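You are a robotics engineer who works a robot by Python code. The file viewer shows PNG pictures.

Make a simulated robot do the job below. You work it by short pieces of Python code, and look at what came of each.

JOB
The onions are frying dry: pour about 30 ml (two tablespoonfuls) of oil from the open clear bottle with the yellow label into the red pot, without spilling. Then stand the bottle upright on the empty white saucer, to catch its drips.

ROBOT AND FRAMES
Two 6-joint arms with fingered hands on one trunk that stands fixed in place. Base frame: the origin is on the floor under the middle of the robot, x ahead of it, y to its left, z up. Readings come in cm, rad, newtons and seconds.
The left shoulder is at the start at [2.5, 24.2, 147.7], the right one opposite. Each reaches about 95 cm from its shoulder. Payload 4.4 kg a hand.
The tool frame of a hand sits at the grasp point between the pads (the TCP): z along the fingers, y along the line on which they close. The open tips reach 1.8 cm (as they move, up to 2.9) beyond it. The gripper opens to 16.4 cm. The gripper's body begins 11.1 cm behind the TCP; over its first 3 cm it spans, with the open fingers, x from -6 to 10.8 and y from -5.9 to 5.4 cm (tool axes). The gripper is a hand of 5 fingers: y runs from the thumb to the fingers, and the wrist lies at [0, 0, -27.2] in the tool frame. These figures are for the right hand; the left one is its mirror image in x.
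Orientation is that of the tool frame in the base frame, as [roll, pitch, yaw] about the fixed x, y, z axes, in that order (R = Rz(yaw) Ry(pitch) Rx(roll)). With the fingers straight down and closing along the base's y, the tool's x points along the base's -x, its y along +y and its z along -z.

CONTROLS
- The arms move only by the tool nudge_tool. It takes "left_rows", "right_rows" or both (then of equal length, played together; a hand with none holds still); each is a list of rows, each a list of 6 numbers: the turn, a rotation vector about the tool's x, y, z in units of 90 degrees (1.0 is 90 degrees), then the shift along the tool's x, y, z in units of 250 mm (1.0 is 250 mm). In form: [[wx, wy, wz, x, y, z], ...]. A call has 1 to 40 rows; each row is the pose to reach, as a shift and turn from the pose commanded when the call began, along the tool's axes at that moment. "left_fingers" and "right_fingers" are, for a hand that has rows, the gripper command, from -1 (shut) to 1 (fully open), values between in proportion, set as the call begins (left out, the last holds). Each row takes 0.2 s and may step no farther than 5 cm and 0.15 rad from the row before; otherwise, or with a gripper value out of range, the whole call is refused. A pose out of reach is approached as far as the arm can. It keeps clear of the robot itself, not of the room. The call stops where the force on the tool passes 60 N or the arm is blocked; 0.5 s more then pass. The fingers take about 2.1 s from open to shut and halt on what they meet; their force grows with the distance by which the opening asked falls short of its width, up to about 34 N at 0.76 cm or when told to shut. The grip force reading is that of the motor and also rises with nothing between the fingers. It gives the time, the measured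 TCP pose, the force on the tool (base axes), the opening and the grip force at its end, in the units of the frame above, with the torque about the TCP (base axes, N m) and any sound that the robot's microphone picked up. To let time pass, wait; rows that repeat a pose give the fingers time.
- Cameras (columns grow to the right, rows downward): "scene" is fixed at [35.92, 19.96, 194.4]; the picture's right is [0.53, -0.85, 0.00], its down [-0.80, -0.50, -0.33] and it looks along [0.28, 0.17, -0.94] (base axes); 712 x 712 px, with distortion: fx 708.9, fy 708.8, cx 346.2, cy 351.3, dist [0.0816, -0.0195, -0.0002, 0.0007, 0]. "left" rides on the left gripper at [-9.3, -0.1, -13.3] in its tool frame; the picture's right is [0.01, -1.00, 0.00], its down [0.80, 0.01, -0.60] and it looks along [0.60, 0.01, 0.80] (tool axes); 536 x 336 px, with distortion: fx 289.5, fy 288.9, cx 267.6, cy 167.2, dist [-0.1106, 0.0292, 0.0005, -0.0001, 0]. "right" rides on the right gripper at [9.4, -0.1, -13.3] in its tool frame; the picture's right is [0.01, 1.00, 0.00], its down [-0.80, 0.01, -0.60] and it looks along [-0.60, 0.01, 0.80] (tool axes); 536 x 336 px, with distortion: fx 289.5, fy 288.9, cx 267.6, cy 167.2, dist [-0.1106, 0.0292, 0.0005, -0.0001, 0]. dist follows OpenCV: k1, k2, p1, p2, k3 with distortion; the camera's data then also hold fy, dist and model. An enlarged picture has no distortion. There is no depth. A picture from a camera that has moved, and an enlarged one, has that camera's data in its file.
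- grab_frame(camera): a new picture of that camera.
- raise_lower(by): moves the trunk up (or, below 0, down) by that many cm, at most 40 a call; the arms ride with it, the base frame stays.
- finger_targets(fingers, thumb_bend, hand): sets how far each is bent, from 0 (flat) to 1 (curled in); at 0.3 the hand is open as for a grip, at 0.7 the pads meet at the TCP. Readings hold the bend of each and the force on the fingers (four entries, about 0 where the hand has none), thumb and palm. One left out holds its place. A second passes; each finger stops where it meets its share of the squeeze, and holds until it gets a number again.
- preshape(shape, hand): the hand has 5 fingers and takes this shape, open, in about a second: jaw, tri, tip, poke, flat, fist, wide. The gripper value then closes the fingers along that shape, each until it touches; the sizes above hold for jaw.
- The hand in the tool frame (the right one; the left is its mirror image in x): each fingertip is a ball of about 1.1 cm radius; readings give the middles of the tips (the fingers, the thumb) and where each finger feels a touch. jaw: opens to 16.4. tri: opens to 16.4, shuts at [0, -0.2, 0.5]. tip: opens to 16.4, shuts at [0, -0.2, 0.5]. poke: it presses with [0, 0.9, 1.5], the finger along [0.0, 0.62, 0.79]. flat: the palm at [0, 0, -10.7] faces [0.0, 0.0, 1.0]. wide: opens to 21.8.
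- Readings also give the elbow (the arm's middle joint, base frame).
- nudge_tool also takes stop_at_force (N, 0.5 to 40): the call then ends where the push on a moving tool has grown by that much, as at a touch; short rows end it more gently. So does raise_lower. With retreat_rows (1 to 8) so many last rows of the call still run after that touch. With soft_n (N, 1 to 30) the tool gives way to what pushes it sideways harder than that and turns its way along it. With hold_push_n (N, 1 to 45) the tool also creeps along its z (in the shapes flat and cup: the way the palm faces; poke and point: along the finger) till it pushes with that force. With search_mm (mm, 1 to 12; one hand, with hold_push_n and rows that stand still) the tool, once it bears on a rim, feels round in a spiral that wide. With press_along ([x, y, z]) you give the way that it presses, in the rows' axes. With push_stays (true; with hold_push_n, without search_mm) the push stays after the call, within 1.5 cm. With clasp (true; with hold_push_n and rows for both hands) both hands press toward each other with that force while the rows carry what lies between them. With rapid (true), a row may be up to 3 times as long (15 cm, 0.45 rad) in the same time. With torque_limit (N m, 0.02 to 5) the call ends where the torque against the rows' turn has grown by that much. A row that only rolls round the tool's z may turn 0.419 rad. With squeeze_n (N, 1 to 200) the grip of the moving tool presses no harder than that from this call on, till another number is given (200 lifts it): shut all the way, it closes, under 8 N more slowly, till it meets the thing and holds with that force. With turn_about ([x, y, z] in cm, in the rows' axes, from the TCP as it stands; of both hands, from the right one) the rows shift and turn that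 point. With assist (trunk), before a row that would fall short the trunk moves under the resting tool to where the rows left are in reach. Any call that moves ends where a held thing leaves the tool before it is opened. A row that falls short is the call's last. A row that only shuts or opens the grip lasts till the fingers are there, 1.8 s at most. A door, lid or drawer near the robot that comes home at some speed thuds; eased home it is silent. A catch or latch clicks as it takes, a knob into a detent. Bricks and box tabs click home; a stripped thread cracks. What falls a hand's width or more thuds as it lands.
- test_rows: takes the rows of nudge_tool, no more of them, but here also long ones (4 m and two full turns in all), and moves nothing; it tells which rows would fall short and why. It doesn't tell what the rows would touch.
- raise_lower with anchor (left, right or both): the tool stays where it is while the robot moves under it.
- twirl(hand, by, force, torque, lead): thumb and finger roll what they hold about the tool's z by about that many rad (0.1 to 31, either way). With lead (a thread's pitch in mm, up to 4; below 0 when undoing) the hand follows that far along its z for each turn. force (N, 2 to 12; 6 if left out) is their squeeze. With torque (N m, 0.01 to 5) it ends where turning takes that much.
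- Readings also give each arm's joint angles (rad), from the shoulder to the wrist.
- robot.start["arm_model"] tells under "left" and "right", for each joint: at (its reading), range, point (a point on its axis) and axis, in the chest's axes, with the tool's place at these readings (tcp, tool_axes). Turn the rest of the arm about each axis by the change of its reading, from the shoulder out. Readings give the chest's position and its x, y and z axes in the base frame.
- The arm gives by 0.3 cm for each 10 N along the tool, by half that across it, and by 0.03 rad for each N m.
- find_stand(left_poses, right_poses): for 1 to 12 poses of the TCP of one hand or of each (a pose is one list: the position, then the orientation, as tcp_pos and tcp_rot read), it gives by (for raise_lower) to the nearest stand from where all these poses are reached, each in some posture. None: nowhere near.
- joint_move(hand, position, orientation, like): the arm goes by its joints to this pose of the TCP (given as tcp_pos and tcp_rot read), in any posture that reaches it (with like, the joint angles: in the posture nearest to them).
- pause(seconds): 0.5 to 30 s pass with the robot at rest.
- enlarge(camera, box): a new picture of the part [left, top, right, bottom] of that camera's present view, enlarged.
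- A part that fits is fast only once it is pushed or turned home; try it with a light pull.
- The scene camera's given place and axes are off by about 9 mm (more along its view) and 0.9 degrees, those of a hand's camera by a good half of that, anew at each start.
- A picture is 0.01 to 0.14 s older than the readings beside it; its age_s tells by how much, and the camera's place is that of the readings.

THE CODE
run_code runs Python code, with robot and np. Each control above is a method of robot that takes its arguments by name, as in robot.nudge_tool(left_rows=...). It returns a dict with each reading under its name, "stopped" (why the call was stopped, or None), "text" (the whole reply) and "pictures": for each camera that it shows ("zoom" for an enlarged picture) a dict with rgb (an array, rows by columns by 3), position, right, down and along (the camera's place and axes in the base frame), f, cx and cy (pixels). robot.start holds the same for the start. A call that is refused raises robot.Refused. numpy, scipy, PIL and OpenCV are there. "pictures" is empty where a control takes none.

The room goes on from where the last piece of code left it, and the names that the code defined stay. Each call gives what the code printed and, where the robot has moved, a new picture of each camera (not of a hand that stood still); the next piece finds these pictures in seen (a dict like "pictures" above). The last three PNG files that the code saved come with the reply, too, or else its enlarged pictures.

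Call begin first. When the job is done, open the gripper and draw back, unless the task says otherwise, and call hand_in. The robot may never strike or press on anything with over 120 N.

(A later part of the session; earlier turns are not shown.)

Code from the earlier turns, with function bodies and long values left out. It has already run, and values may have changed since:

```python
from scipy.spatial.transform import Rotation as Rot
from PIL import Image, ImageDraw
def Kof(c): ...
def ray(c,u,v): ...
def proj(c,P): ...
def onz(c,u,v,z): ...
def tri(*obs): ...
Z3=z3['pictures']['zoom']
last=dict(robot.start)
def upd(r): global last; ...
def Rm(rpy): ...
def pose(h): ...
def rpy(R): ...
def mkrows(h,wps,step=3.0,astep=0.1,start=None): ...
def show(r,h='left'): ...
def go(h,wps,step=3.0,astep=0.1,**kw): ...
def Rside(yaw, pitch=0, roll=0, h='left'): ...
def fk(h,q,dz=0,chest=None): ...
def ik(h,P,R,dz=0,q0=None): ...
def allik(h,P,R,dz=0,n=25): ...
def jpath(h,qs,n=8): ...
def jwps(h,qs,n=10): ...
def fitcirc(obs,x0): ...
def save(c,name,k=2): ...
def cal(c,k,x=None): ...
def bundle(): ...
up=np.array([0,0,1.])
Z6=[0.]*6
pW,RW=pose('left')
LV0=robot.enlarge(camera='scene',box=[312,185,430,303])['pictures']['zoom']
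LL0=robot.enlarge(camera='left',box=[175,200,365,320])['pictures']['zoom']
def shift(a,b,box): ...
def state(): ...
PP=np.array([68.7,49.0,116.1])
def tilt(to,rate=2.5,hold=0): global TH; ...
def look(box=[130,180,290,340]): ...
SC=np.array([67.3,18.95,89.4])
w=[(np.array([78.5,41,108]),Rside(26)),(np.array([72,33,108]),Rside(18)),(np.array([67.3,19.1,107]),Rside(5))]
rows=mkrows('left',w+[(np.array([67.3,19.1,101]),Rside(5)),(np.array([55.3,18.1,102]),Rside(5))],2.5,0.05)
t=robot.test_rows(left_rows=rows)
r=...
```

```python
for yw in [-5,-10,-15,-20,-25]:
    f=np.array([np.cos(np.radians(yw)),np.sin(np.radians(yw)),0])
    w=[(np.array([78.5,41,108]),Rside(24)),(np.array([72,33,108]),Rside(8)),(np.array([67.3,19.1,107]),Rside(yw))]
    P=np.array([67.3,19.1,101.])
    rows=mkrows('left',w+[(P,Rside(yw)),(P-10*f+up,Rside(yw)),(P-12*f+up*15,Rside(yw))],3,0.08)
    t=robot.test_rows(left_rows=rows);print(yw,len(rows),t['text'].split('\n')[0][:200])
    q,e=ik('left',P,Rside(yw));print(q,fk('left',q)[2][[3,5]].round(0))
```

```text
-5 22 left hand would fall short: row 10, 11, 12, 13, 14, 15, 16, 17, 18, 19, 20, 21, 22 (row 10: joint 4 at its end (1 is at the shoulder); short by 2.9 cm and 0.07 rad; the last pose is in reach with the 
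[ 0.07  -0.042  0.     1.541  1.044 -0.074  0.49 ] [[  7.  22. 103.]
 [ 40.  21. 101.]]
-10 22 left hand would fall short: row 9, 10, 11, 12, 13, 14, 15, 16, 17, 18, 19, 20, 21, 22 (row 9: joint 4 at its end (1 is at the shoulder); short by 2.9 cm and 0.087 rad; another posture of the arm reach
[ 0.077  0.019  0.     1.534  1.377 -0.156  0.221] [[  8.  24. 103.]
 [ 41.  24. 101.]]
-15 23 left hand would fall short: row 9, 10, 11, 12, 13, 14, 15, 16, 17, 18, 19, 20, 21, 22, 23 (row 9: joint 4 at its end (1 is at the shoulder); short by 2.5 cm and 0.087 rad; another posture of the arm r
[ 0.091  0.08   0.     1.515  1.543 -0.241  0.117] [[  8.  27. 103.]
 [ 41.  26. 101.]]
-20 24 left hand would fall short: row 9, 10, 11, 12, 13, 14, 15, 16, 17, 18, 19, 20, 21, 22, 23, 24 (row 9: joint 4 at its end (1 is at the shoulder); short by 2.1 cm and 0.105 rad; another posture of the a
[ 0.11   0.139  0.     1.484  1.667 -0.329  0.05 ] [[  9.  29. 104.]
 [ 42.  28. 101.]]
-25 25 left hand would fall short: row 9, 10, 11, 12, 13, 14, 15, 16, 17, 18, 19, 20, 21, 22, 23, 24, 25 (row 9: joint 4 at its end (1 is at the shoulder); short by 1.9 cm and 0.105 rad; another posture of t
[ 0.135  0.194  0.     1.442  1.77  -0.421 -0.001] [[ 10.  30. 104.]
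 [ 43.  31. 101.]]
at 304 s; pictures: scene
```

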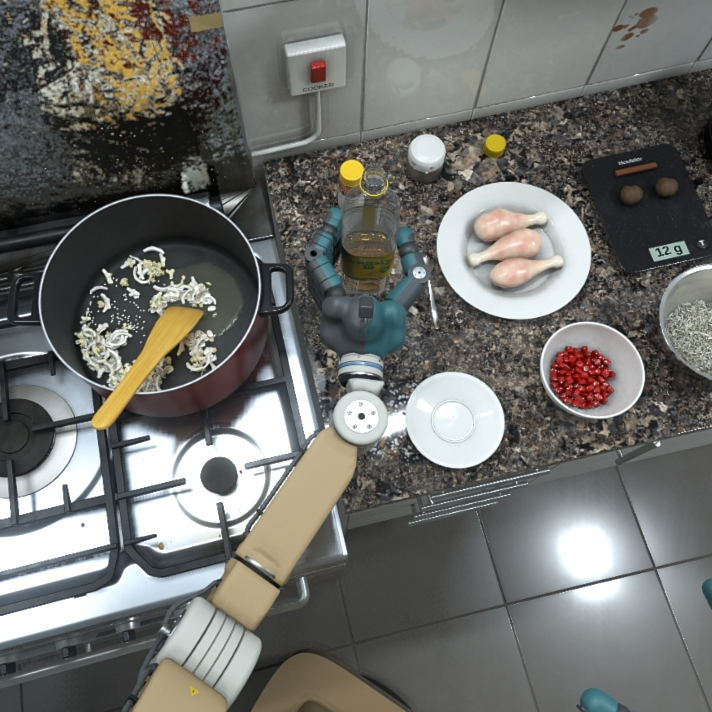

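```python
def simpath(h,w,dz,q0,p0=None):
    pp,Rp=pose(h) if p0 is None else p0;q=np.array(q0)
    for p,R in w:
        rv=Rot.from_matrix(Rp.T@R).as_rotvec()
        for t in np.linspace(0,1,7)[1:]:
            q,e=ik(h,pp+(p-pp)*t,Rp@Rot.from_rotvec(rv*t).as_matrix(),dz,q)
        pts=fk(h,q,dz)[2];print('  ',p.round(0),q.round(2),round(e,2),pts[3].round(0),pts[5].round(0));pp,Rp=p,R
for dz in [6,10]:
  for yw in [-8,-15]:
    print(dz,yw);f=np.array([np.cos(np.radians(yw)),np.sin(np.radians(yw)),0])
    w=[(np.array([72,33,108.]),Rside(18)),(np.array([69,24,106.]),Rside(3)),(np.array([67.3,19.1,106]),Rside(yw)),(P,Rside(yw)),(P-10*f+up,Rside(yw))]
    p,R=pose('left');simpath('left',w,dz,last['left_joint angles'],(p+up*dz,R))
```

```text
6 -8
   [ 72.  33. 108.] [ 0.24  0.08  0.    1.37  1.71  0.37 -0.06] 0.0 [ 13.  26. 110.] [ 46.  25. 108.]
   [ 69.  24. 106.] [ 0.12 -0.    0.    1.46  1.53  0.09  0.05] 0.0 [  9.  24. 109.] [ 42.  23. 106.]
   [ 67.  19. 106.] [ 0.08 -0.    0.    1.51  1.54 -0.12  0.03] 0.0 [  8.  24. 109.] [ 40.  23. 106.]
   [ 67.  19. 101.] [ 0.1   0.    0.    1.32  2.52 -0.19 -0.96] 0.0 [  9.  24. 109.] [ 40.  23. 101.]
   [ 57.  20. 102.] [-0.19 -0.04  0.    1.64  2.05 -0.23 -0.52] 0.0 [ -2.  22. 109.] [ 30.  24. 102.]
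6 -15
   [ 72.  33. 108.] [ 0.24  0.08  0.    1.37  1.71  0.37 -0.06] 0.0 [ 13.  26. 110.] [ 46.  25. 108.]
   [ 69.  24. 106.] [ 0.12 -0.    0.    1.46  1.53  0.09  0.05] 0.0 [  9.  24. 109.] [ 42.  23. 106.]
   [ 67.  19. 106.] [ 0.09  0.08  0.    1.48  1.67 -0.24 -0.01] 0.0 [  8.  27. 109.] [ 41.  26. 106.]
   [ 67.  19. 101.] [ 0.12  0.07  0.    1.3   2.22 -0.3  -0.59] 0.0 [  9.  26. 109.] [ 41.  26. 101.]
   [ 58.  22. 102.] [-0.15  0.09  0.    1.61  2.01 -0.33 -0.37] 0.0 [ -1.  27. 109.] [ 31.  29. 102.]
10 -8
   [ 72.  33. 108.] [0.25 0.07 0.   1.23 1.38 0.38 0.3 ] 0.0 [ 14.  26. 115.] [ 46.  25. 108.]
   [ 69.  24. 106.] [0.14 0.   0.   1.31 0.62 0.16 0.97] 0.0 [ 10.  24. 113.] [ 42.  23. 106.]
   [ 67.  19. 106.] [ 0.09 -0.    0.    1.36 -0.74  0.17  2.31] 0.0 [  8.  24. 113.] [ 40.  23. 106.]
   [ 67.  19. 101.] [ 0.14  0.01  0.    1.15 -0.33  0.31  1.9 ] 0.0 [ 10.  24. 113.] [ 40.  23. 101.]
   [ 57.  20. 102.] [-0.16 -0.03  0.    1.49 -0.7   0.3   2.22] 0.0 [ -1.  23. 113.] [ 30.  24. 102.]
10 -15
   [ 72.  33. 108.] [0.25 0.07 0.   1.23 1.38 0.38 0.3 ] 0.0 [ 14.  26. 115.] [ 46.  25. 108.]
   [ 69.  24. 106.] [0.14 0.   0.   1.31 0.62 0.16 0.97] 0.0 [ 10.  24. 113.] [ 42.  23. 106.]
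   [ 67.  19. 106.] [ 0.11  0.07  0.    1.34 -1.02  0.28  2.65] 0.0 [  9.  26. 113.] [ 41.  26. 106.]
   [ 67.  19. 101.] [ 0.16  0.07  0.    1.12 -0.63  0.39  2.24] 0.0 [ 11.  26. 114.] [ 41.  26. 101.]
   [ 58.  22. 102.] [-0.12  0.09  0.    1.45 -0.84  0.39  2.47] 0.0 [  0.  27. 113.] [ 31.  29. 102.]
at 304 s; pictures: none, as the robot has not moved
```

```python
r=upd(robot.raise_lower(by=10));show(r)
for yw in [-5,-10,-15]:
    f=np.array([np.cos(np.radians(yw)),np.sin(np.radians(yw)),0])
    w=[(np.array([72,33,108.]),Rside(18)),(np.array([69,24,106.]),Rside(3)),(np.array([67.3,19.1,105.5]),Rside(yw))]
    rows=mkrows('left',w+[(P,Rside(yw)),(P-10*f+up,Rside(yw))],2,0.05)
    t=robot.test_rows(left_rows=rows);print(yw,len(rows),t['text'].split('\n')[0][:300])
```

```text
stopped None t 305.3
  tcp_pos [80.13, 42.72, 114.62]
  tcp_rot [0.256, 1.568, 0.751]
  ft_force [-0.5, 0.1, -3.3]
  torque [0.01, -0.02, 0.04]
  width 7.21
  finger_force 18.0
  joint angles [0.513, 0.22, 0.0, 1.033, 1.724, 0.529, 0.086]
  elbow [23.1, 29.95, 119.26]
-5 26 every row is in reach
-10 28 every row is in reach
-15 30 every row is in reach
at 305 s; pictures: scene, right, left
```

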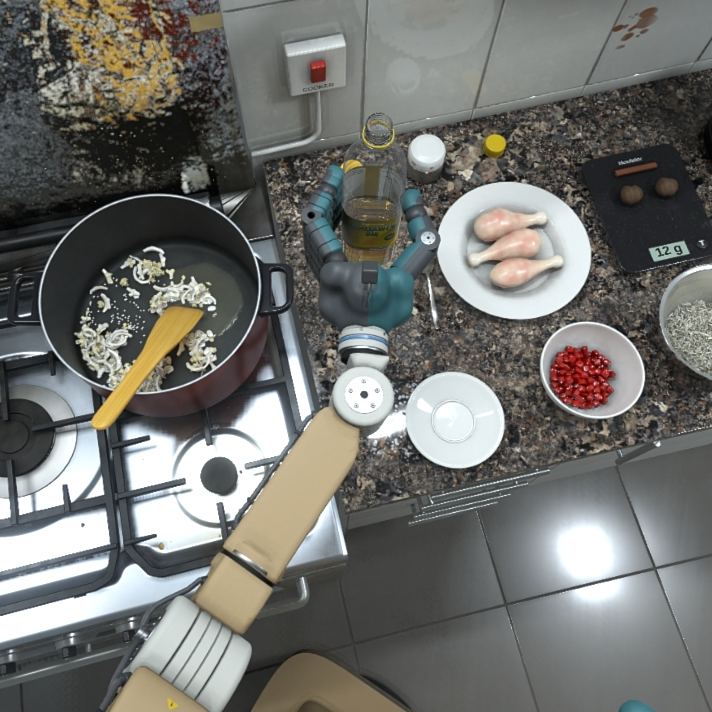

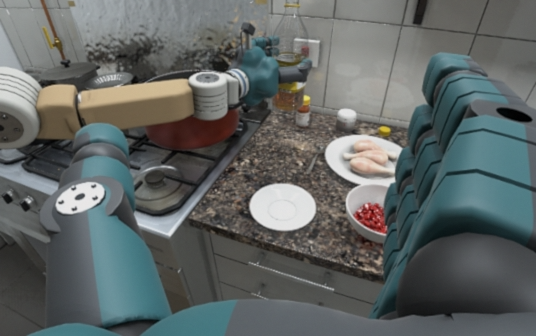

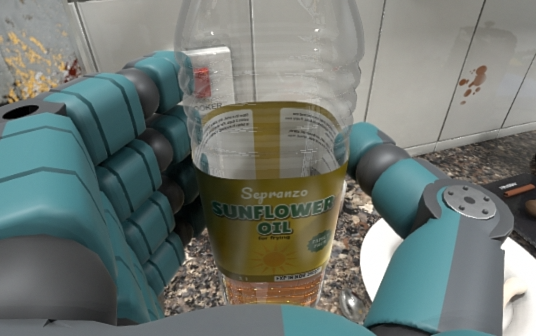

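```python
YP=-7
r=go('left',[(np.array([78,38,113.]),Rside(25)),(np.array([72,33,108.]),Rside(18))],0.8,0.03)
if not r['stopped']:
    r=go('left',[(np.array([69,24,106.]),Rside(3)),(np.array([67.3,19.1,105.3]),Rside(YP))],0.6,0.016)
r=upd(robot.pause(seconds=1))
ZP=robot.enlarge(camera='scene',box=[385,320,545,480])['pictures']['zoom']
ZQ=robot.enlarge(camera='right',box=[205,135,365,235])['pictures']['zoom']
ZR=robot.enlarge(camera='right',box=[205,50,365,150])['pictures']['zoom']
save(ZQ,'a.png');save(ZR,'b.png');save(ZP,'c.png',1)
```

```text
stopped None t 309.6
  tcp_pos [72.16, 32.94, 108.17]
  tcp_rot [1.242, 1.567, 1.564]
  ft_force [-0.2, 0.1, -2.6]
  torque [-0.02, -0.02, -0.03]
  width 7.21
  finger_force 18.3
  joint angles [0.234, 0.059, 0.0, 1.274, 1.435, 0.38, 0.213]
  elbow [13.28, 25.88, 114.08]
stopped None t 315.7
  tcp_pos [67.04, 19.03, 105.36]
  tcp_rot [-1.863, 1.563, -1.994]
  ft_force [-0.9, -0.5, -2.6]
  torque [0.01, 0.01, 0.03]
  width 7.21
  finger_force 18.4
  joint angles [0.07, -0.019, 0.0, 1.386, -0.731, 0.159, 2.281]
  elbow [7.85, 23.06, 112.53]
at 317 s; pictures: scene, right, left, a.png, b.png, c.png
```

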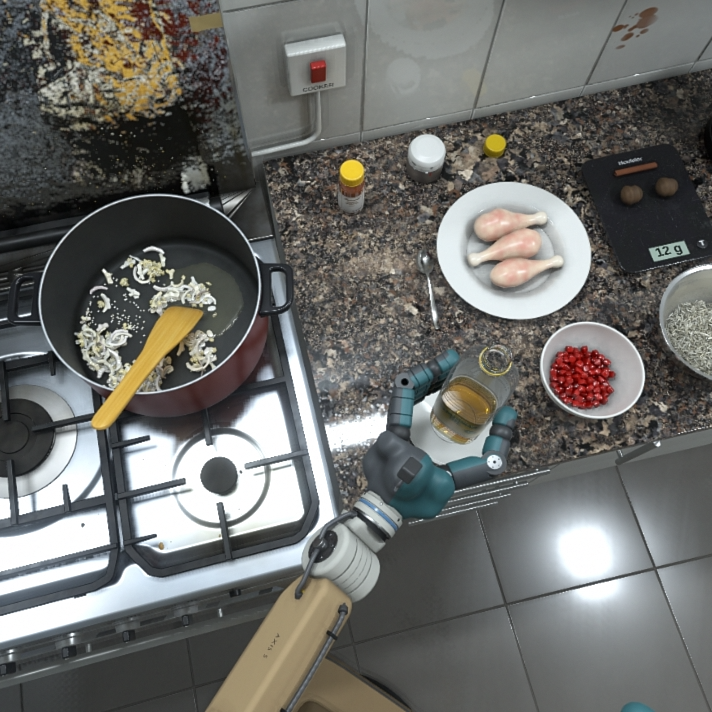

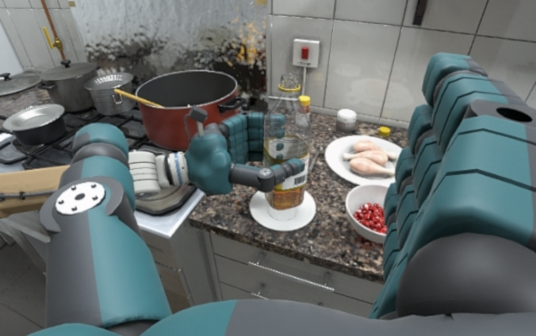

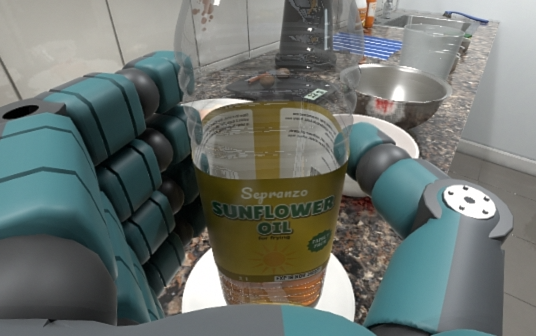

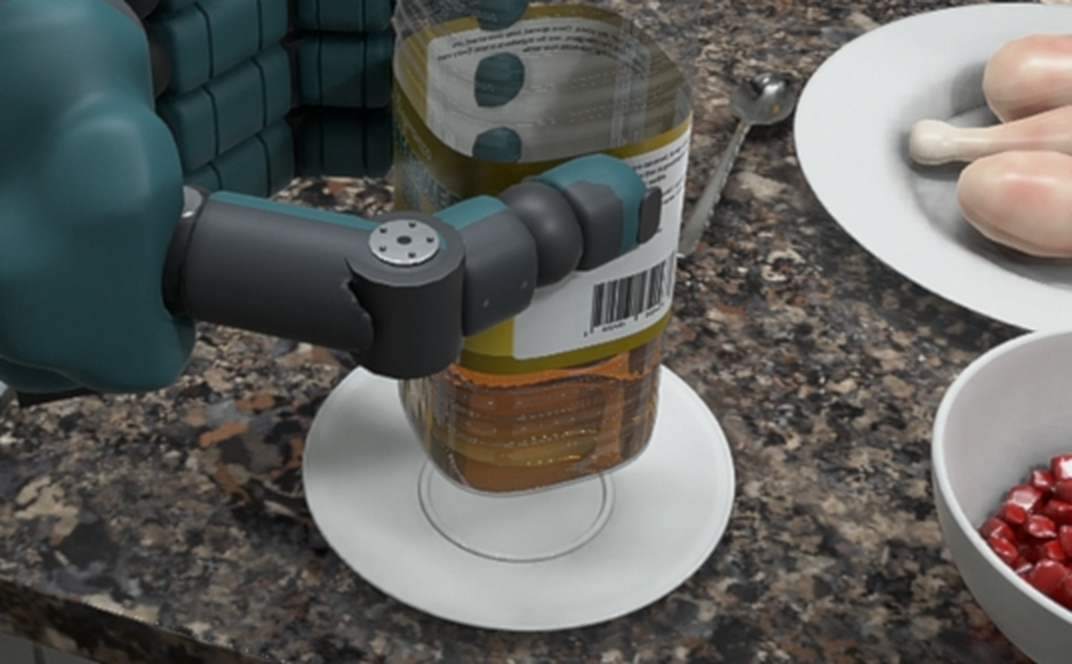

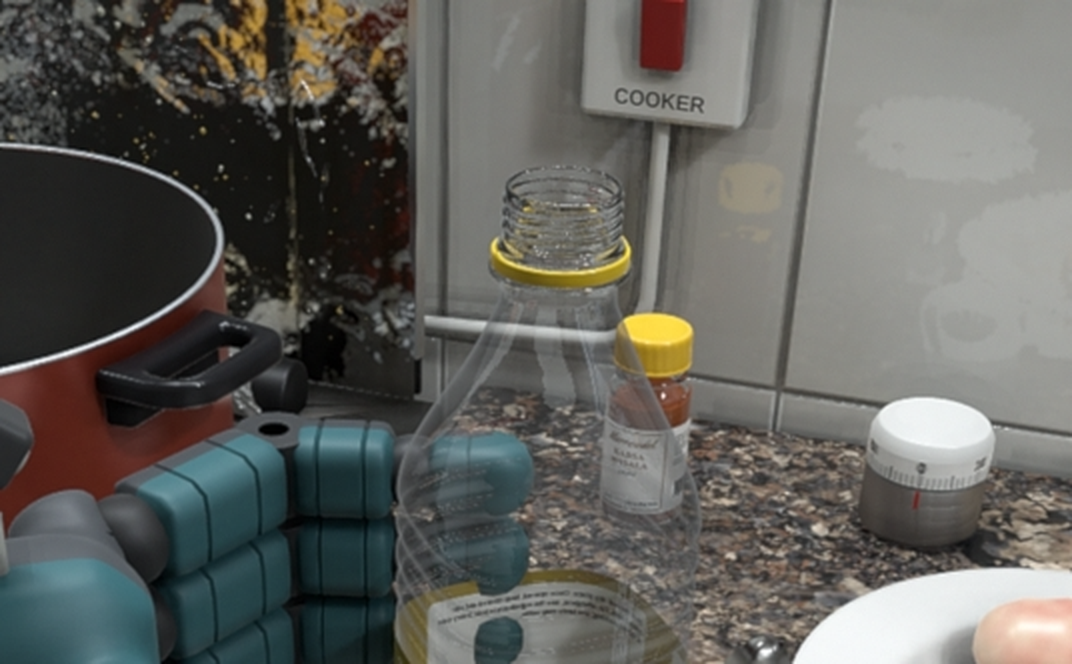

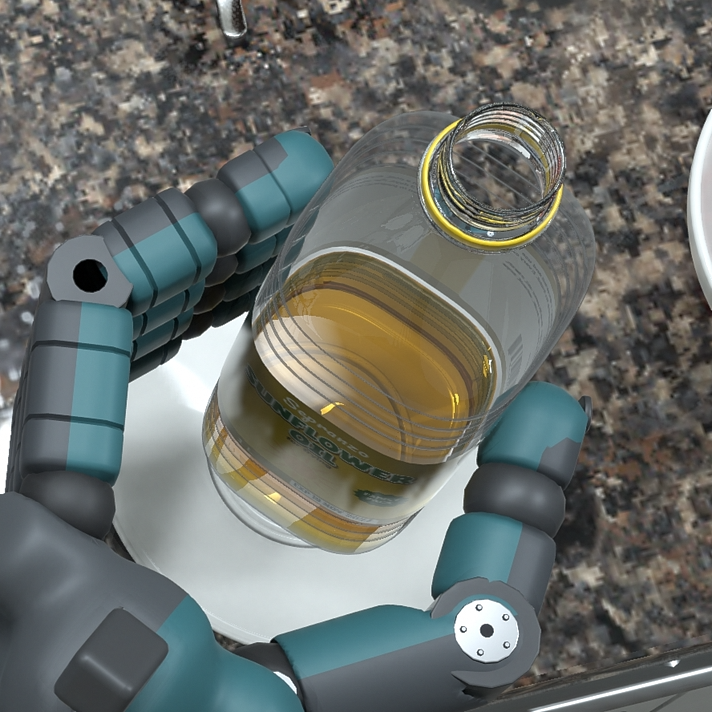

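```python
p,R=pose('left');print(p)
m,e=tri((cal(ZP,'s'),508,159),(cal(ZR,'r'),564/2,185/2));print('mouth',m,e,R.T@(m-p))
sc,e=tri((cal(Z3,'s'),368,388),(cal(ZQ,'r'),516/2,489/2));print('saucer',sc,e)
def overlay(c,k,name,curves,s=2):
    im=Image.fromarray(c['rgb']);im=im.resize((im.width*s,im.height*s),Image.LANCZOS);d=ImageDraw.Draw(im)
    for P,col in curves:
        uv=(proj(cal(c,k),P)+0.5)*s;d.line([tuple(x) for x in uv],fill=col,width=1)
    im.save(name)
a=np.linspace(0,2*np.pi,80)
def sq(c,z,h=3.95,n=3.2):
    x=np.sign(np.cos(a))*np.abs(np.cos(a))**(2/n)*h;y=np.sign(np.sin(a))*np.abs(np.sin(a))**(2/n)*h
    f=np.array([R[0,2],R[1,2],0]);l=np.array([-f[1],f[0],0])
    return np.array([c[0],c[1],z])+np.outer(x,f)+np.outer(y,l)
zb=m[2]-27.4
cv=[(sq(SC,zb+1.0),'red'),(sq(SC,zb,3.3),'blue'),(sq(SC,zb+13.5),'lime'),(sq(SC,89.37,3.41,2),'magenta')]
overlay(ZQ,'r','a.png',cv);overlay(ZP,'s','b.png',cv,1)
```

```text
[ 67.25  19.1  105.35]
mouth [ 67.241  18.53  120.345] [0.06, 0.06] [-14.993  -0.633   0.036]
saucer [67.249 18.938 89.281] [0.09, 0.09]
at 317 s; pictures: a.png, b.png
```

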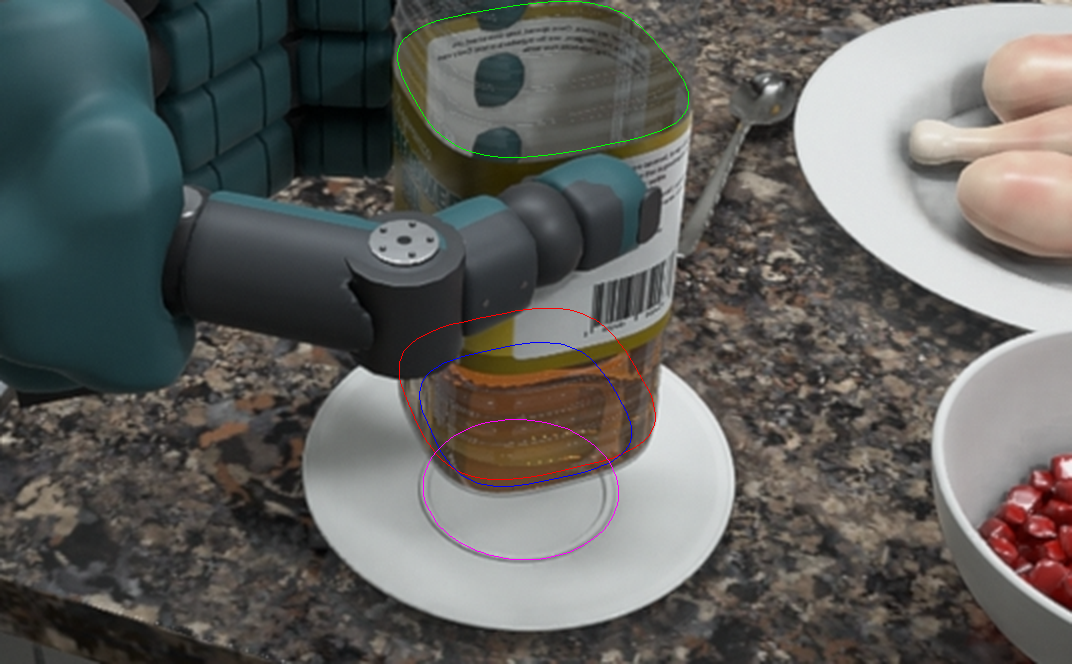

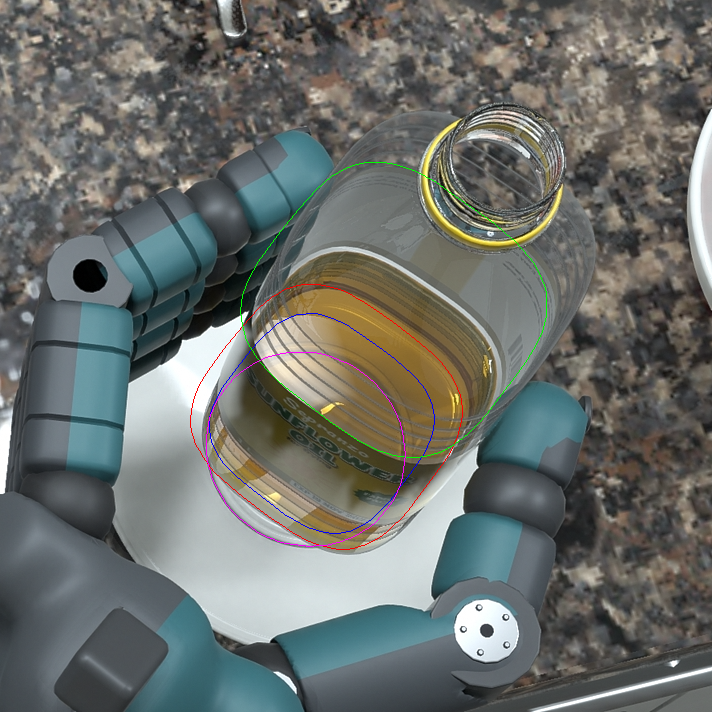

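```python
r=go('left',[(np.array([67.27,19.5,103.2]),Rside(YP))],0.5,0.016)
p,R=pose('left')
rows=[[0,0,0,0.1*i/25,0,0] for i in range(1,23)]
r=upd(robot.nudge_tool(left_rows=rows,stop_at_force=2.5));show(r)
r=upd(robot.pause(seconds=2));print(r['left_mean force'],r['left_torque'],r['left_tcp_pos'])
ZQ=robot.enlarge(camera='right',box=[205,135,365,235])['pictures']['zoom'];save(ZQ,'a.png')
```

```text
stopped None t 318.1
  tcp_pos [67.18, 19.5, 103.23]
  tcp_rot [0.566, 1.568, 0.445]
  ft_force [0.3, -0.3, -2.5]
  torque [0.05, 0.06, 0.0]
  width 7.21
  finger_force 17.5
  joint angles [0.087, -0.009, 0.0, 1.299, -0.461, 0.218, 2.014]
  elbow [8.32, 23.74, 112.32]
stopped stopped in row 21 (left hand): the force on the tool changed by as much as was asked; the commanded pose now lies on the row's line, as far along as the tool got t 322.8
  tcp_pos [67.15, 19.32, 101.41]
  tcp_rot [0.613, 1.568, 0.488]
  ft_force [0.5, -0.2, -0.3]
  torque [-0.02, 0.0, -0.01]
  width 7.21
  finger_force 17.6
  joint angles [0.105, -0.005, 0.0, 1.222, -0.347, 0.272, 1.902]
  elbow [8.74, 23.94, 112.71]
[0.4, -0.37, -0.36] [0.0, 0.01, -0.01] [67.13, 19.33, 101.41]
at 325 s; pictures: scene, left, a.png
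```

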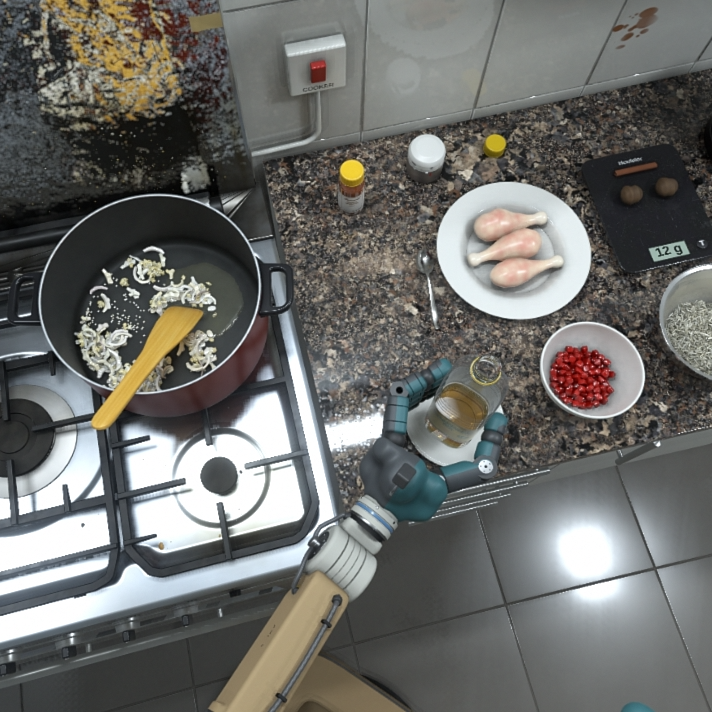

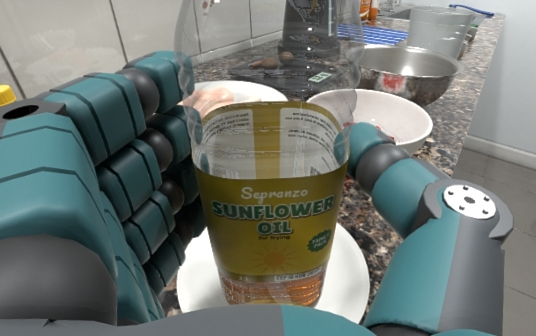

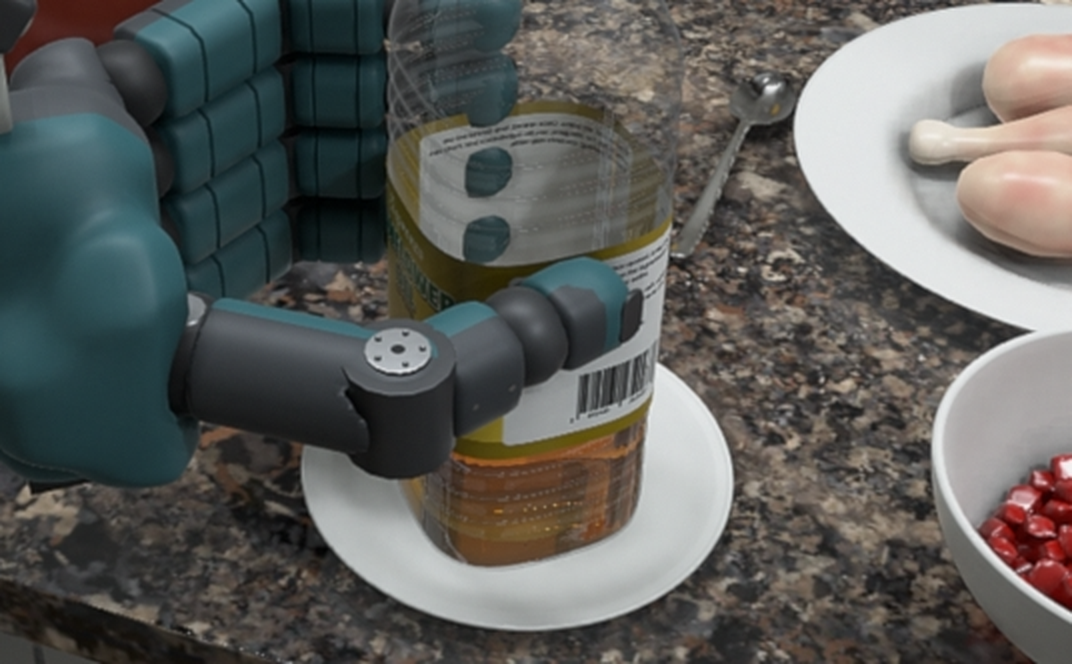

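```python
r=upd(robot.nudge_tool(left_rows=[[0,0,0,0.05/25,0,0]]*5,squeeze_n=5));show(r);print(r['left_finger forces'])
r=upd(robot.nudge_tool(left_rows=[Z6]*6,left_fingers=0.1));show(r);print(r['left_finger forces'])
r=upd(robot.nudge_tool(left_rows=[Z6]*6,left_fingers=0.6));show(r);print(r['left_finger forces'])
ZQ=robot.enlarge(camera='right',box=[205,135,365,235])['pictures']['zoom'];save(ZQ,'a.png')
```

```text
stopped None t 326.1
  tcp_pos [67.13, 19.35, 101.41]
  tcp_rot [0.805, 1.569, 0.681]
  ft_force [1.4, 0.2, 0.1]
  torque [0.04, 0.01, -0.04]
  width 7.3
  finger_force 5.7
  joint angles [0.105, -0.005, 0.0, 1.222, -0.349, 0.271, 1.902]
  elbow [8.74, 23.94, 112.71]
[1.7, 1.7, 1.9, 2.0, 6.9, 0.0]
stopped None t 328.9
  tcp_pos [67.13, 19.51, 101.38]
  tcp_rot [0.618, 1.567, 0.496]
  ft_force [0.4, 1.0, 0.0]
  torque [0.03, 0.0, 0.01]
  width 8.89
  finger_force 0.2
  joint angles [0.106, -0.003, 0.0, 1.216, -0.342, 0.274, 1.899]
  elbow [9.09, 24.13, 112.79]
[0.1, 0.0, 0.0, 0.0, 0.0, 0.0]
stopped None t 330.9
  tcp_pos [67.14, 19.49, 101.4]
  tcp_rot [0.513, 1.569, 0.391]
  ft_force [0.4, -0.2, -0.5]
  torque [-0.04, 0.0, 0.0]
  width 13.11
  finger_force 0.0
  joint angles [0.106, -0.003, 0.0, 1.216, -0.342, 0.274, 1.899]
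  elbow [9.08, 23.95, 112.81]
[0.1, 0.0, 0.1, 0.1, 0.0, 0.0]
at 331 s; pictures: scene, left, a.png
```

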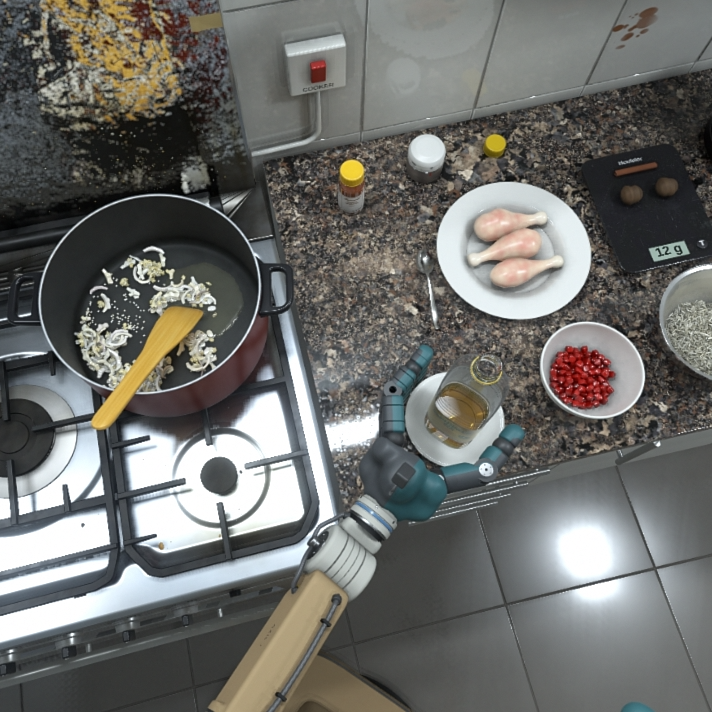

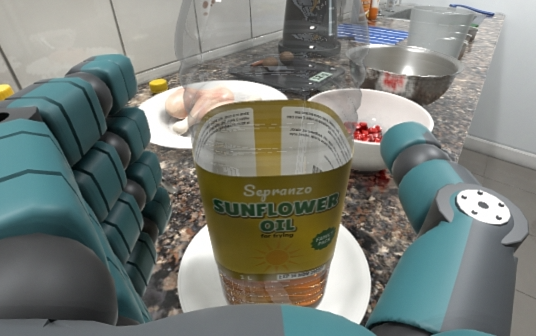

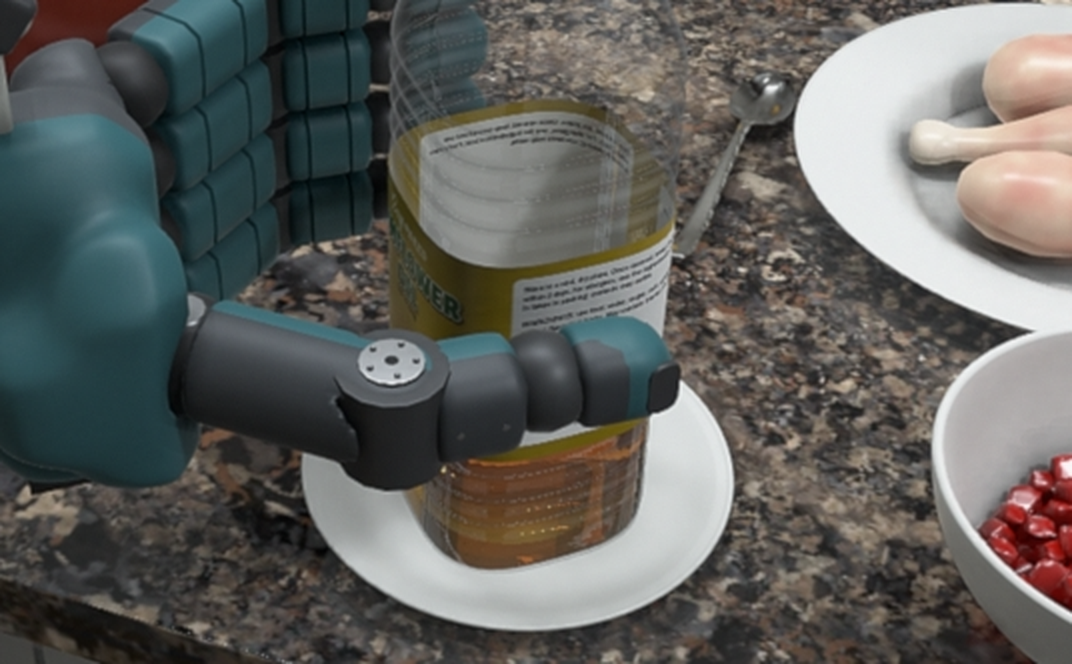

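```python
p,R=pose('left');f=R[:,2].copy();f[2]=0
w=[(p-9*f+up*0.8,R),(p-20*f+up*2+np.array([0,3,0]),R)]
rows=mkrows('left',w,1.0,0.05)
t=robot.test_rows(left_rows=rows);print(t['text'])
if 'fall short' in t['text']: w=w[:1]
r=go('left',w,1.0,0.05)
r=upd(robot.pause(seconds=3))
ZP=robot.enlarge(camera='scene',box=[385,330,545,490])['pictures']['zoom']
ZS=robot.enlarge(camera='scene',box=[20,170,400,550])['pictures']['zoom']
ZR=robot.enlarge(camera='right',box=[150,65,430,240])['pictures']['zoom']
save(ZR,'a.png');save(ZP,'b.png',1);save(ZS,'c.png',1)
```

```text
every row is in reach
left fingertips at the last pose, as now bent (base frame): [[49.0, 32.5, 107.7], [49.0, 32.5, 104.8], [49.0, 32.5, 102.0], [49.0, 32.5, 99.1], [46.8, 17.1, 103.3]]
stopped None t 335.8
  tcp_pos [47.3, 25.1, 103.37]
  tcp_rot [0.611, 1.568, 0.488]
  ft_force [-0.5, 0.5, -0.2]
  torque [-0.02, 0.01, 0.04]
  width 13.11
  finger_force 0.1
  joint angles [-0.442, 0.019, 0.0, 1.751, -0.771, 0.351, 2.356]
  elbow [-10.77, 24.55, 114.34]
at 339 s; pictures: scene, left, a.png, b.png, c.png
```

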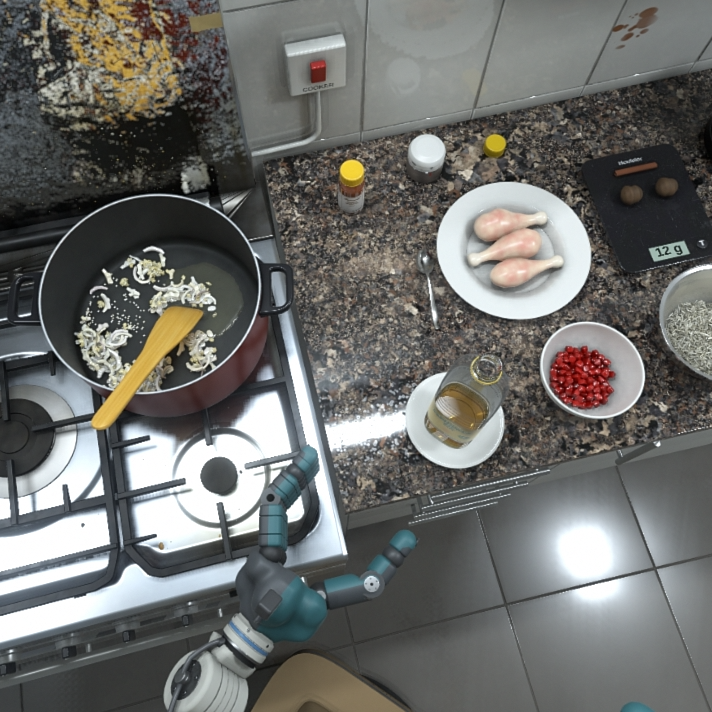

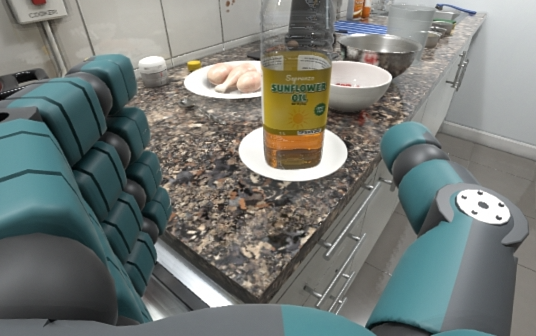

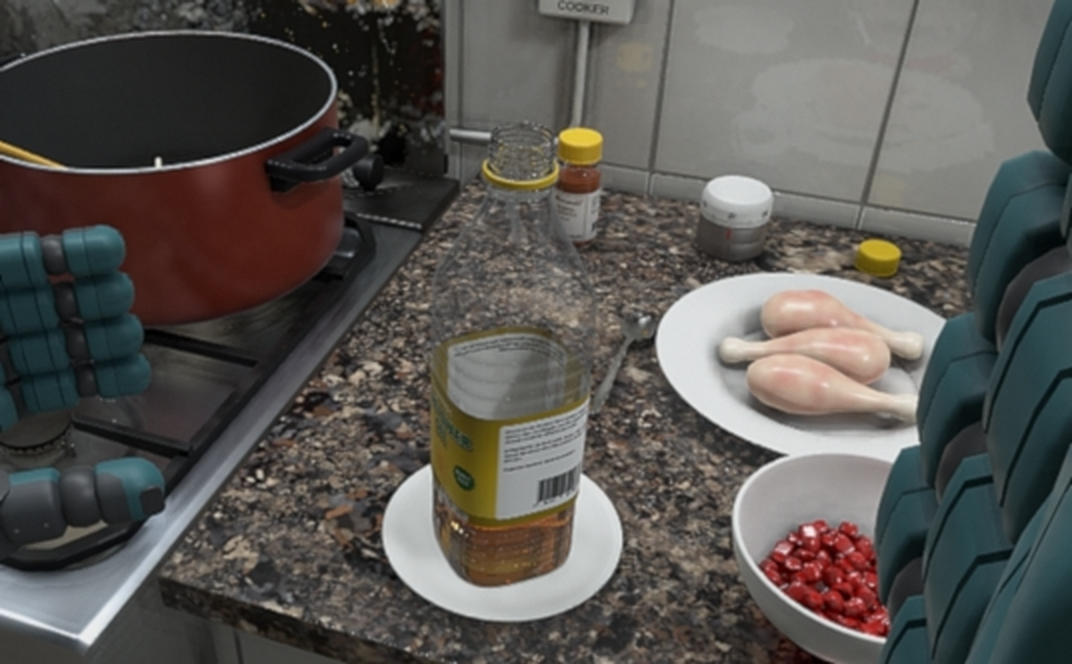

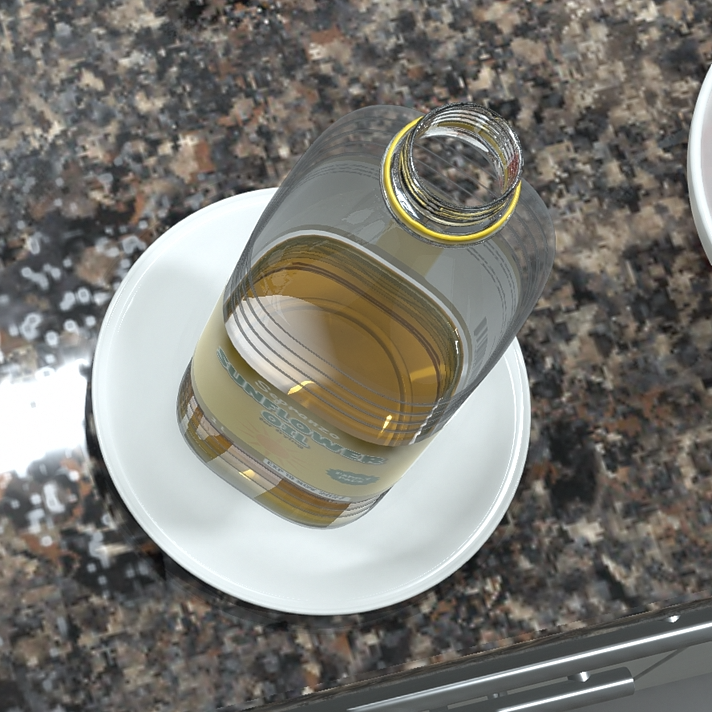

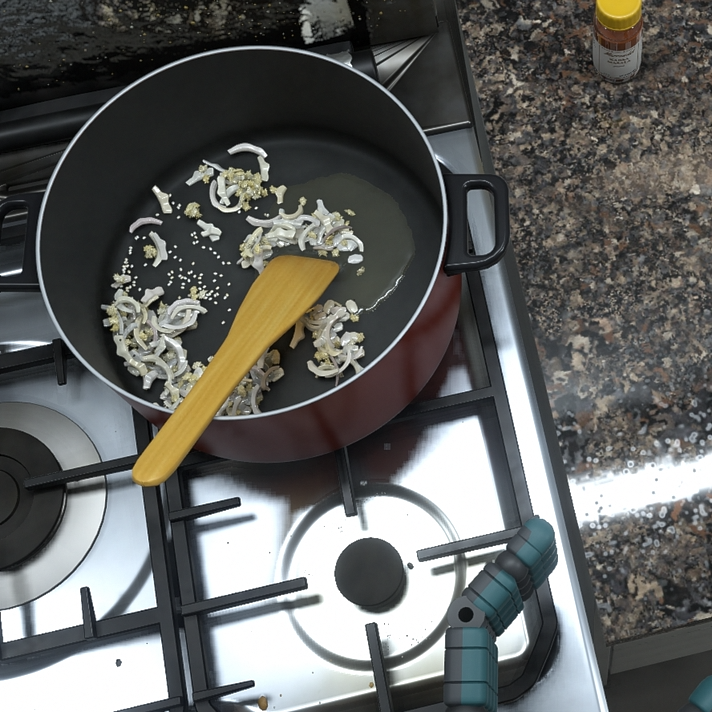

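Request:
hand_in()

```text
Handed in.
```

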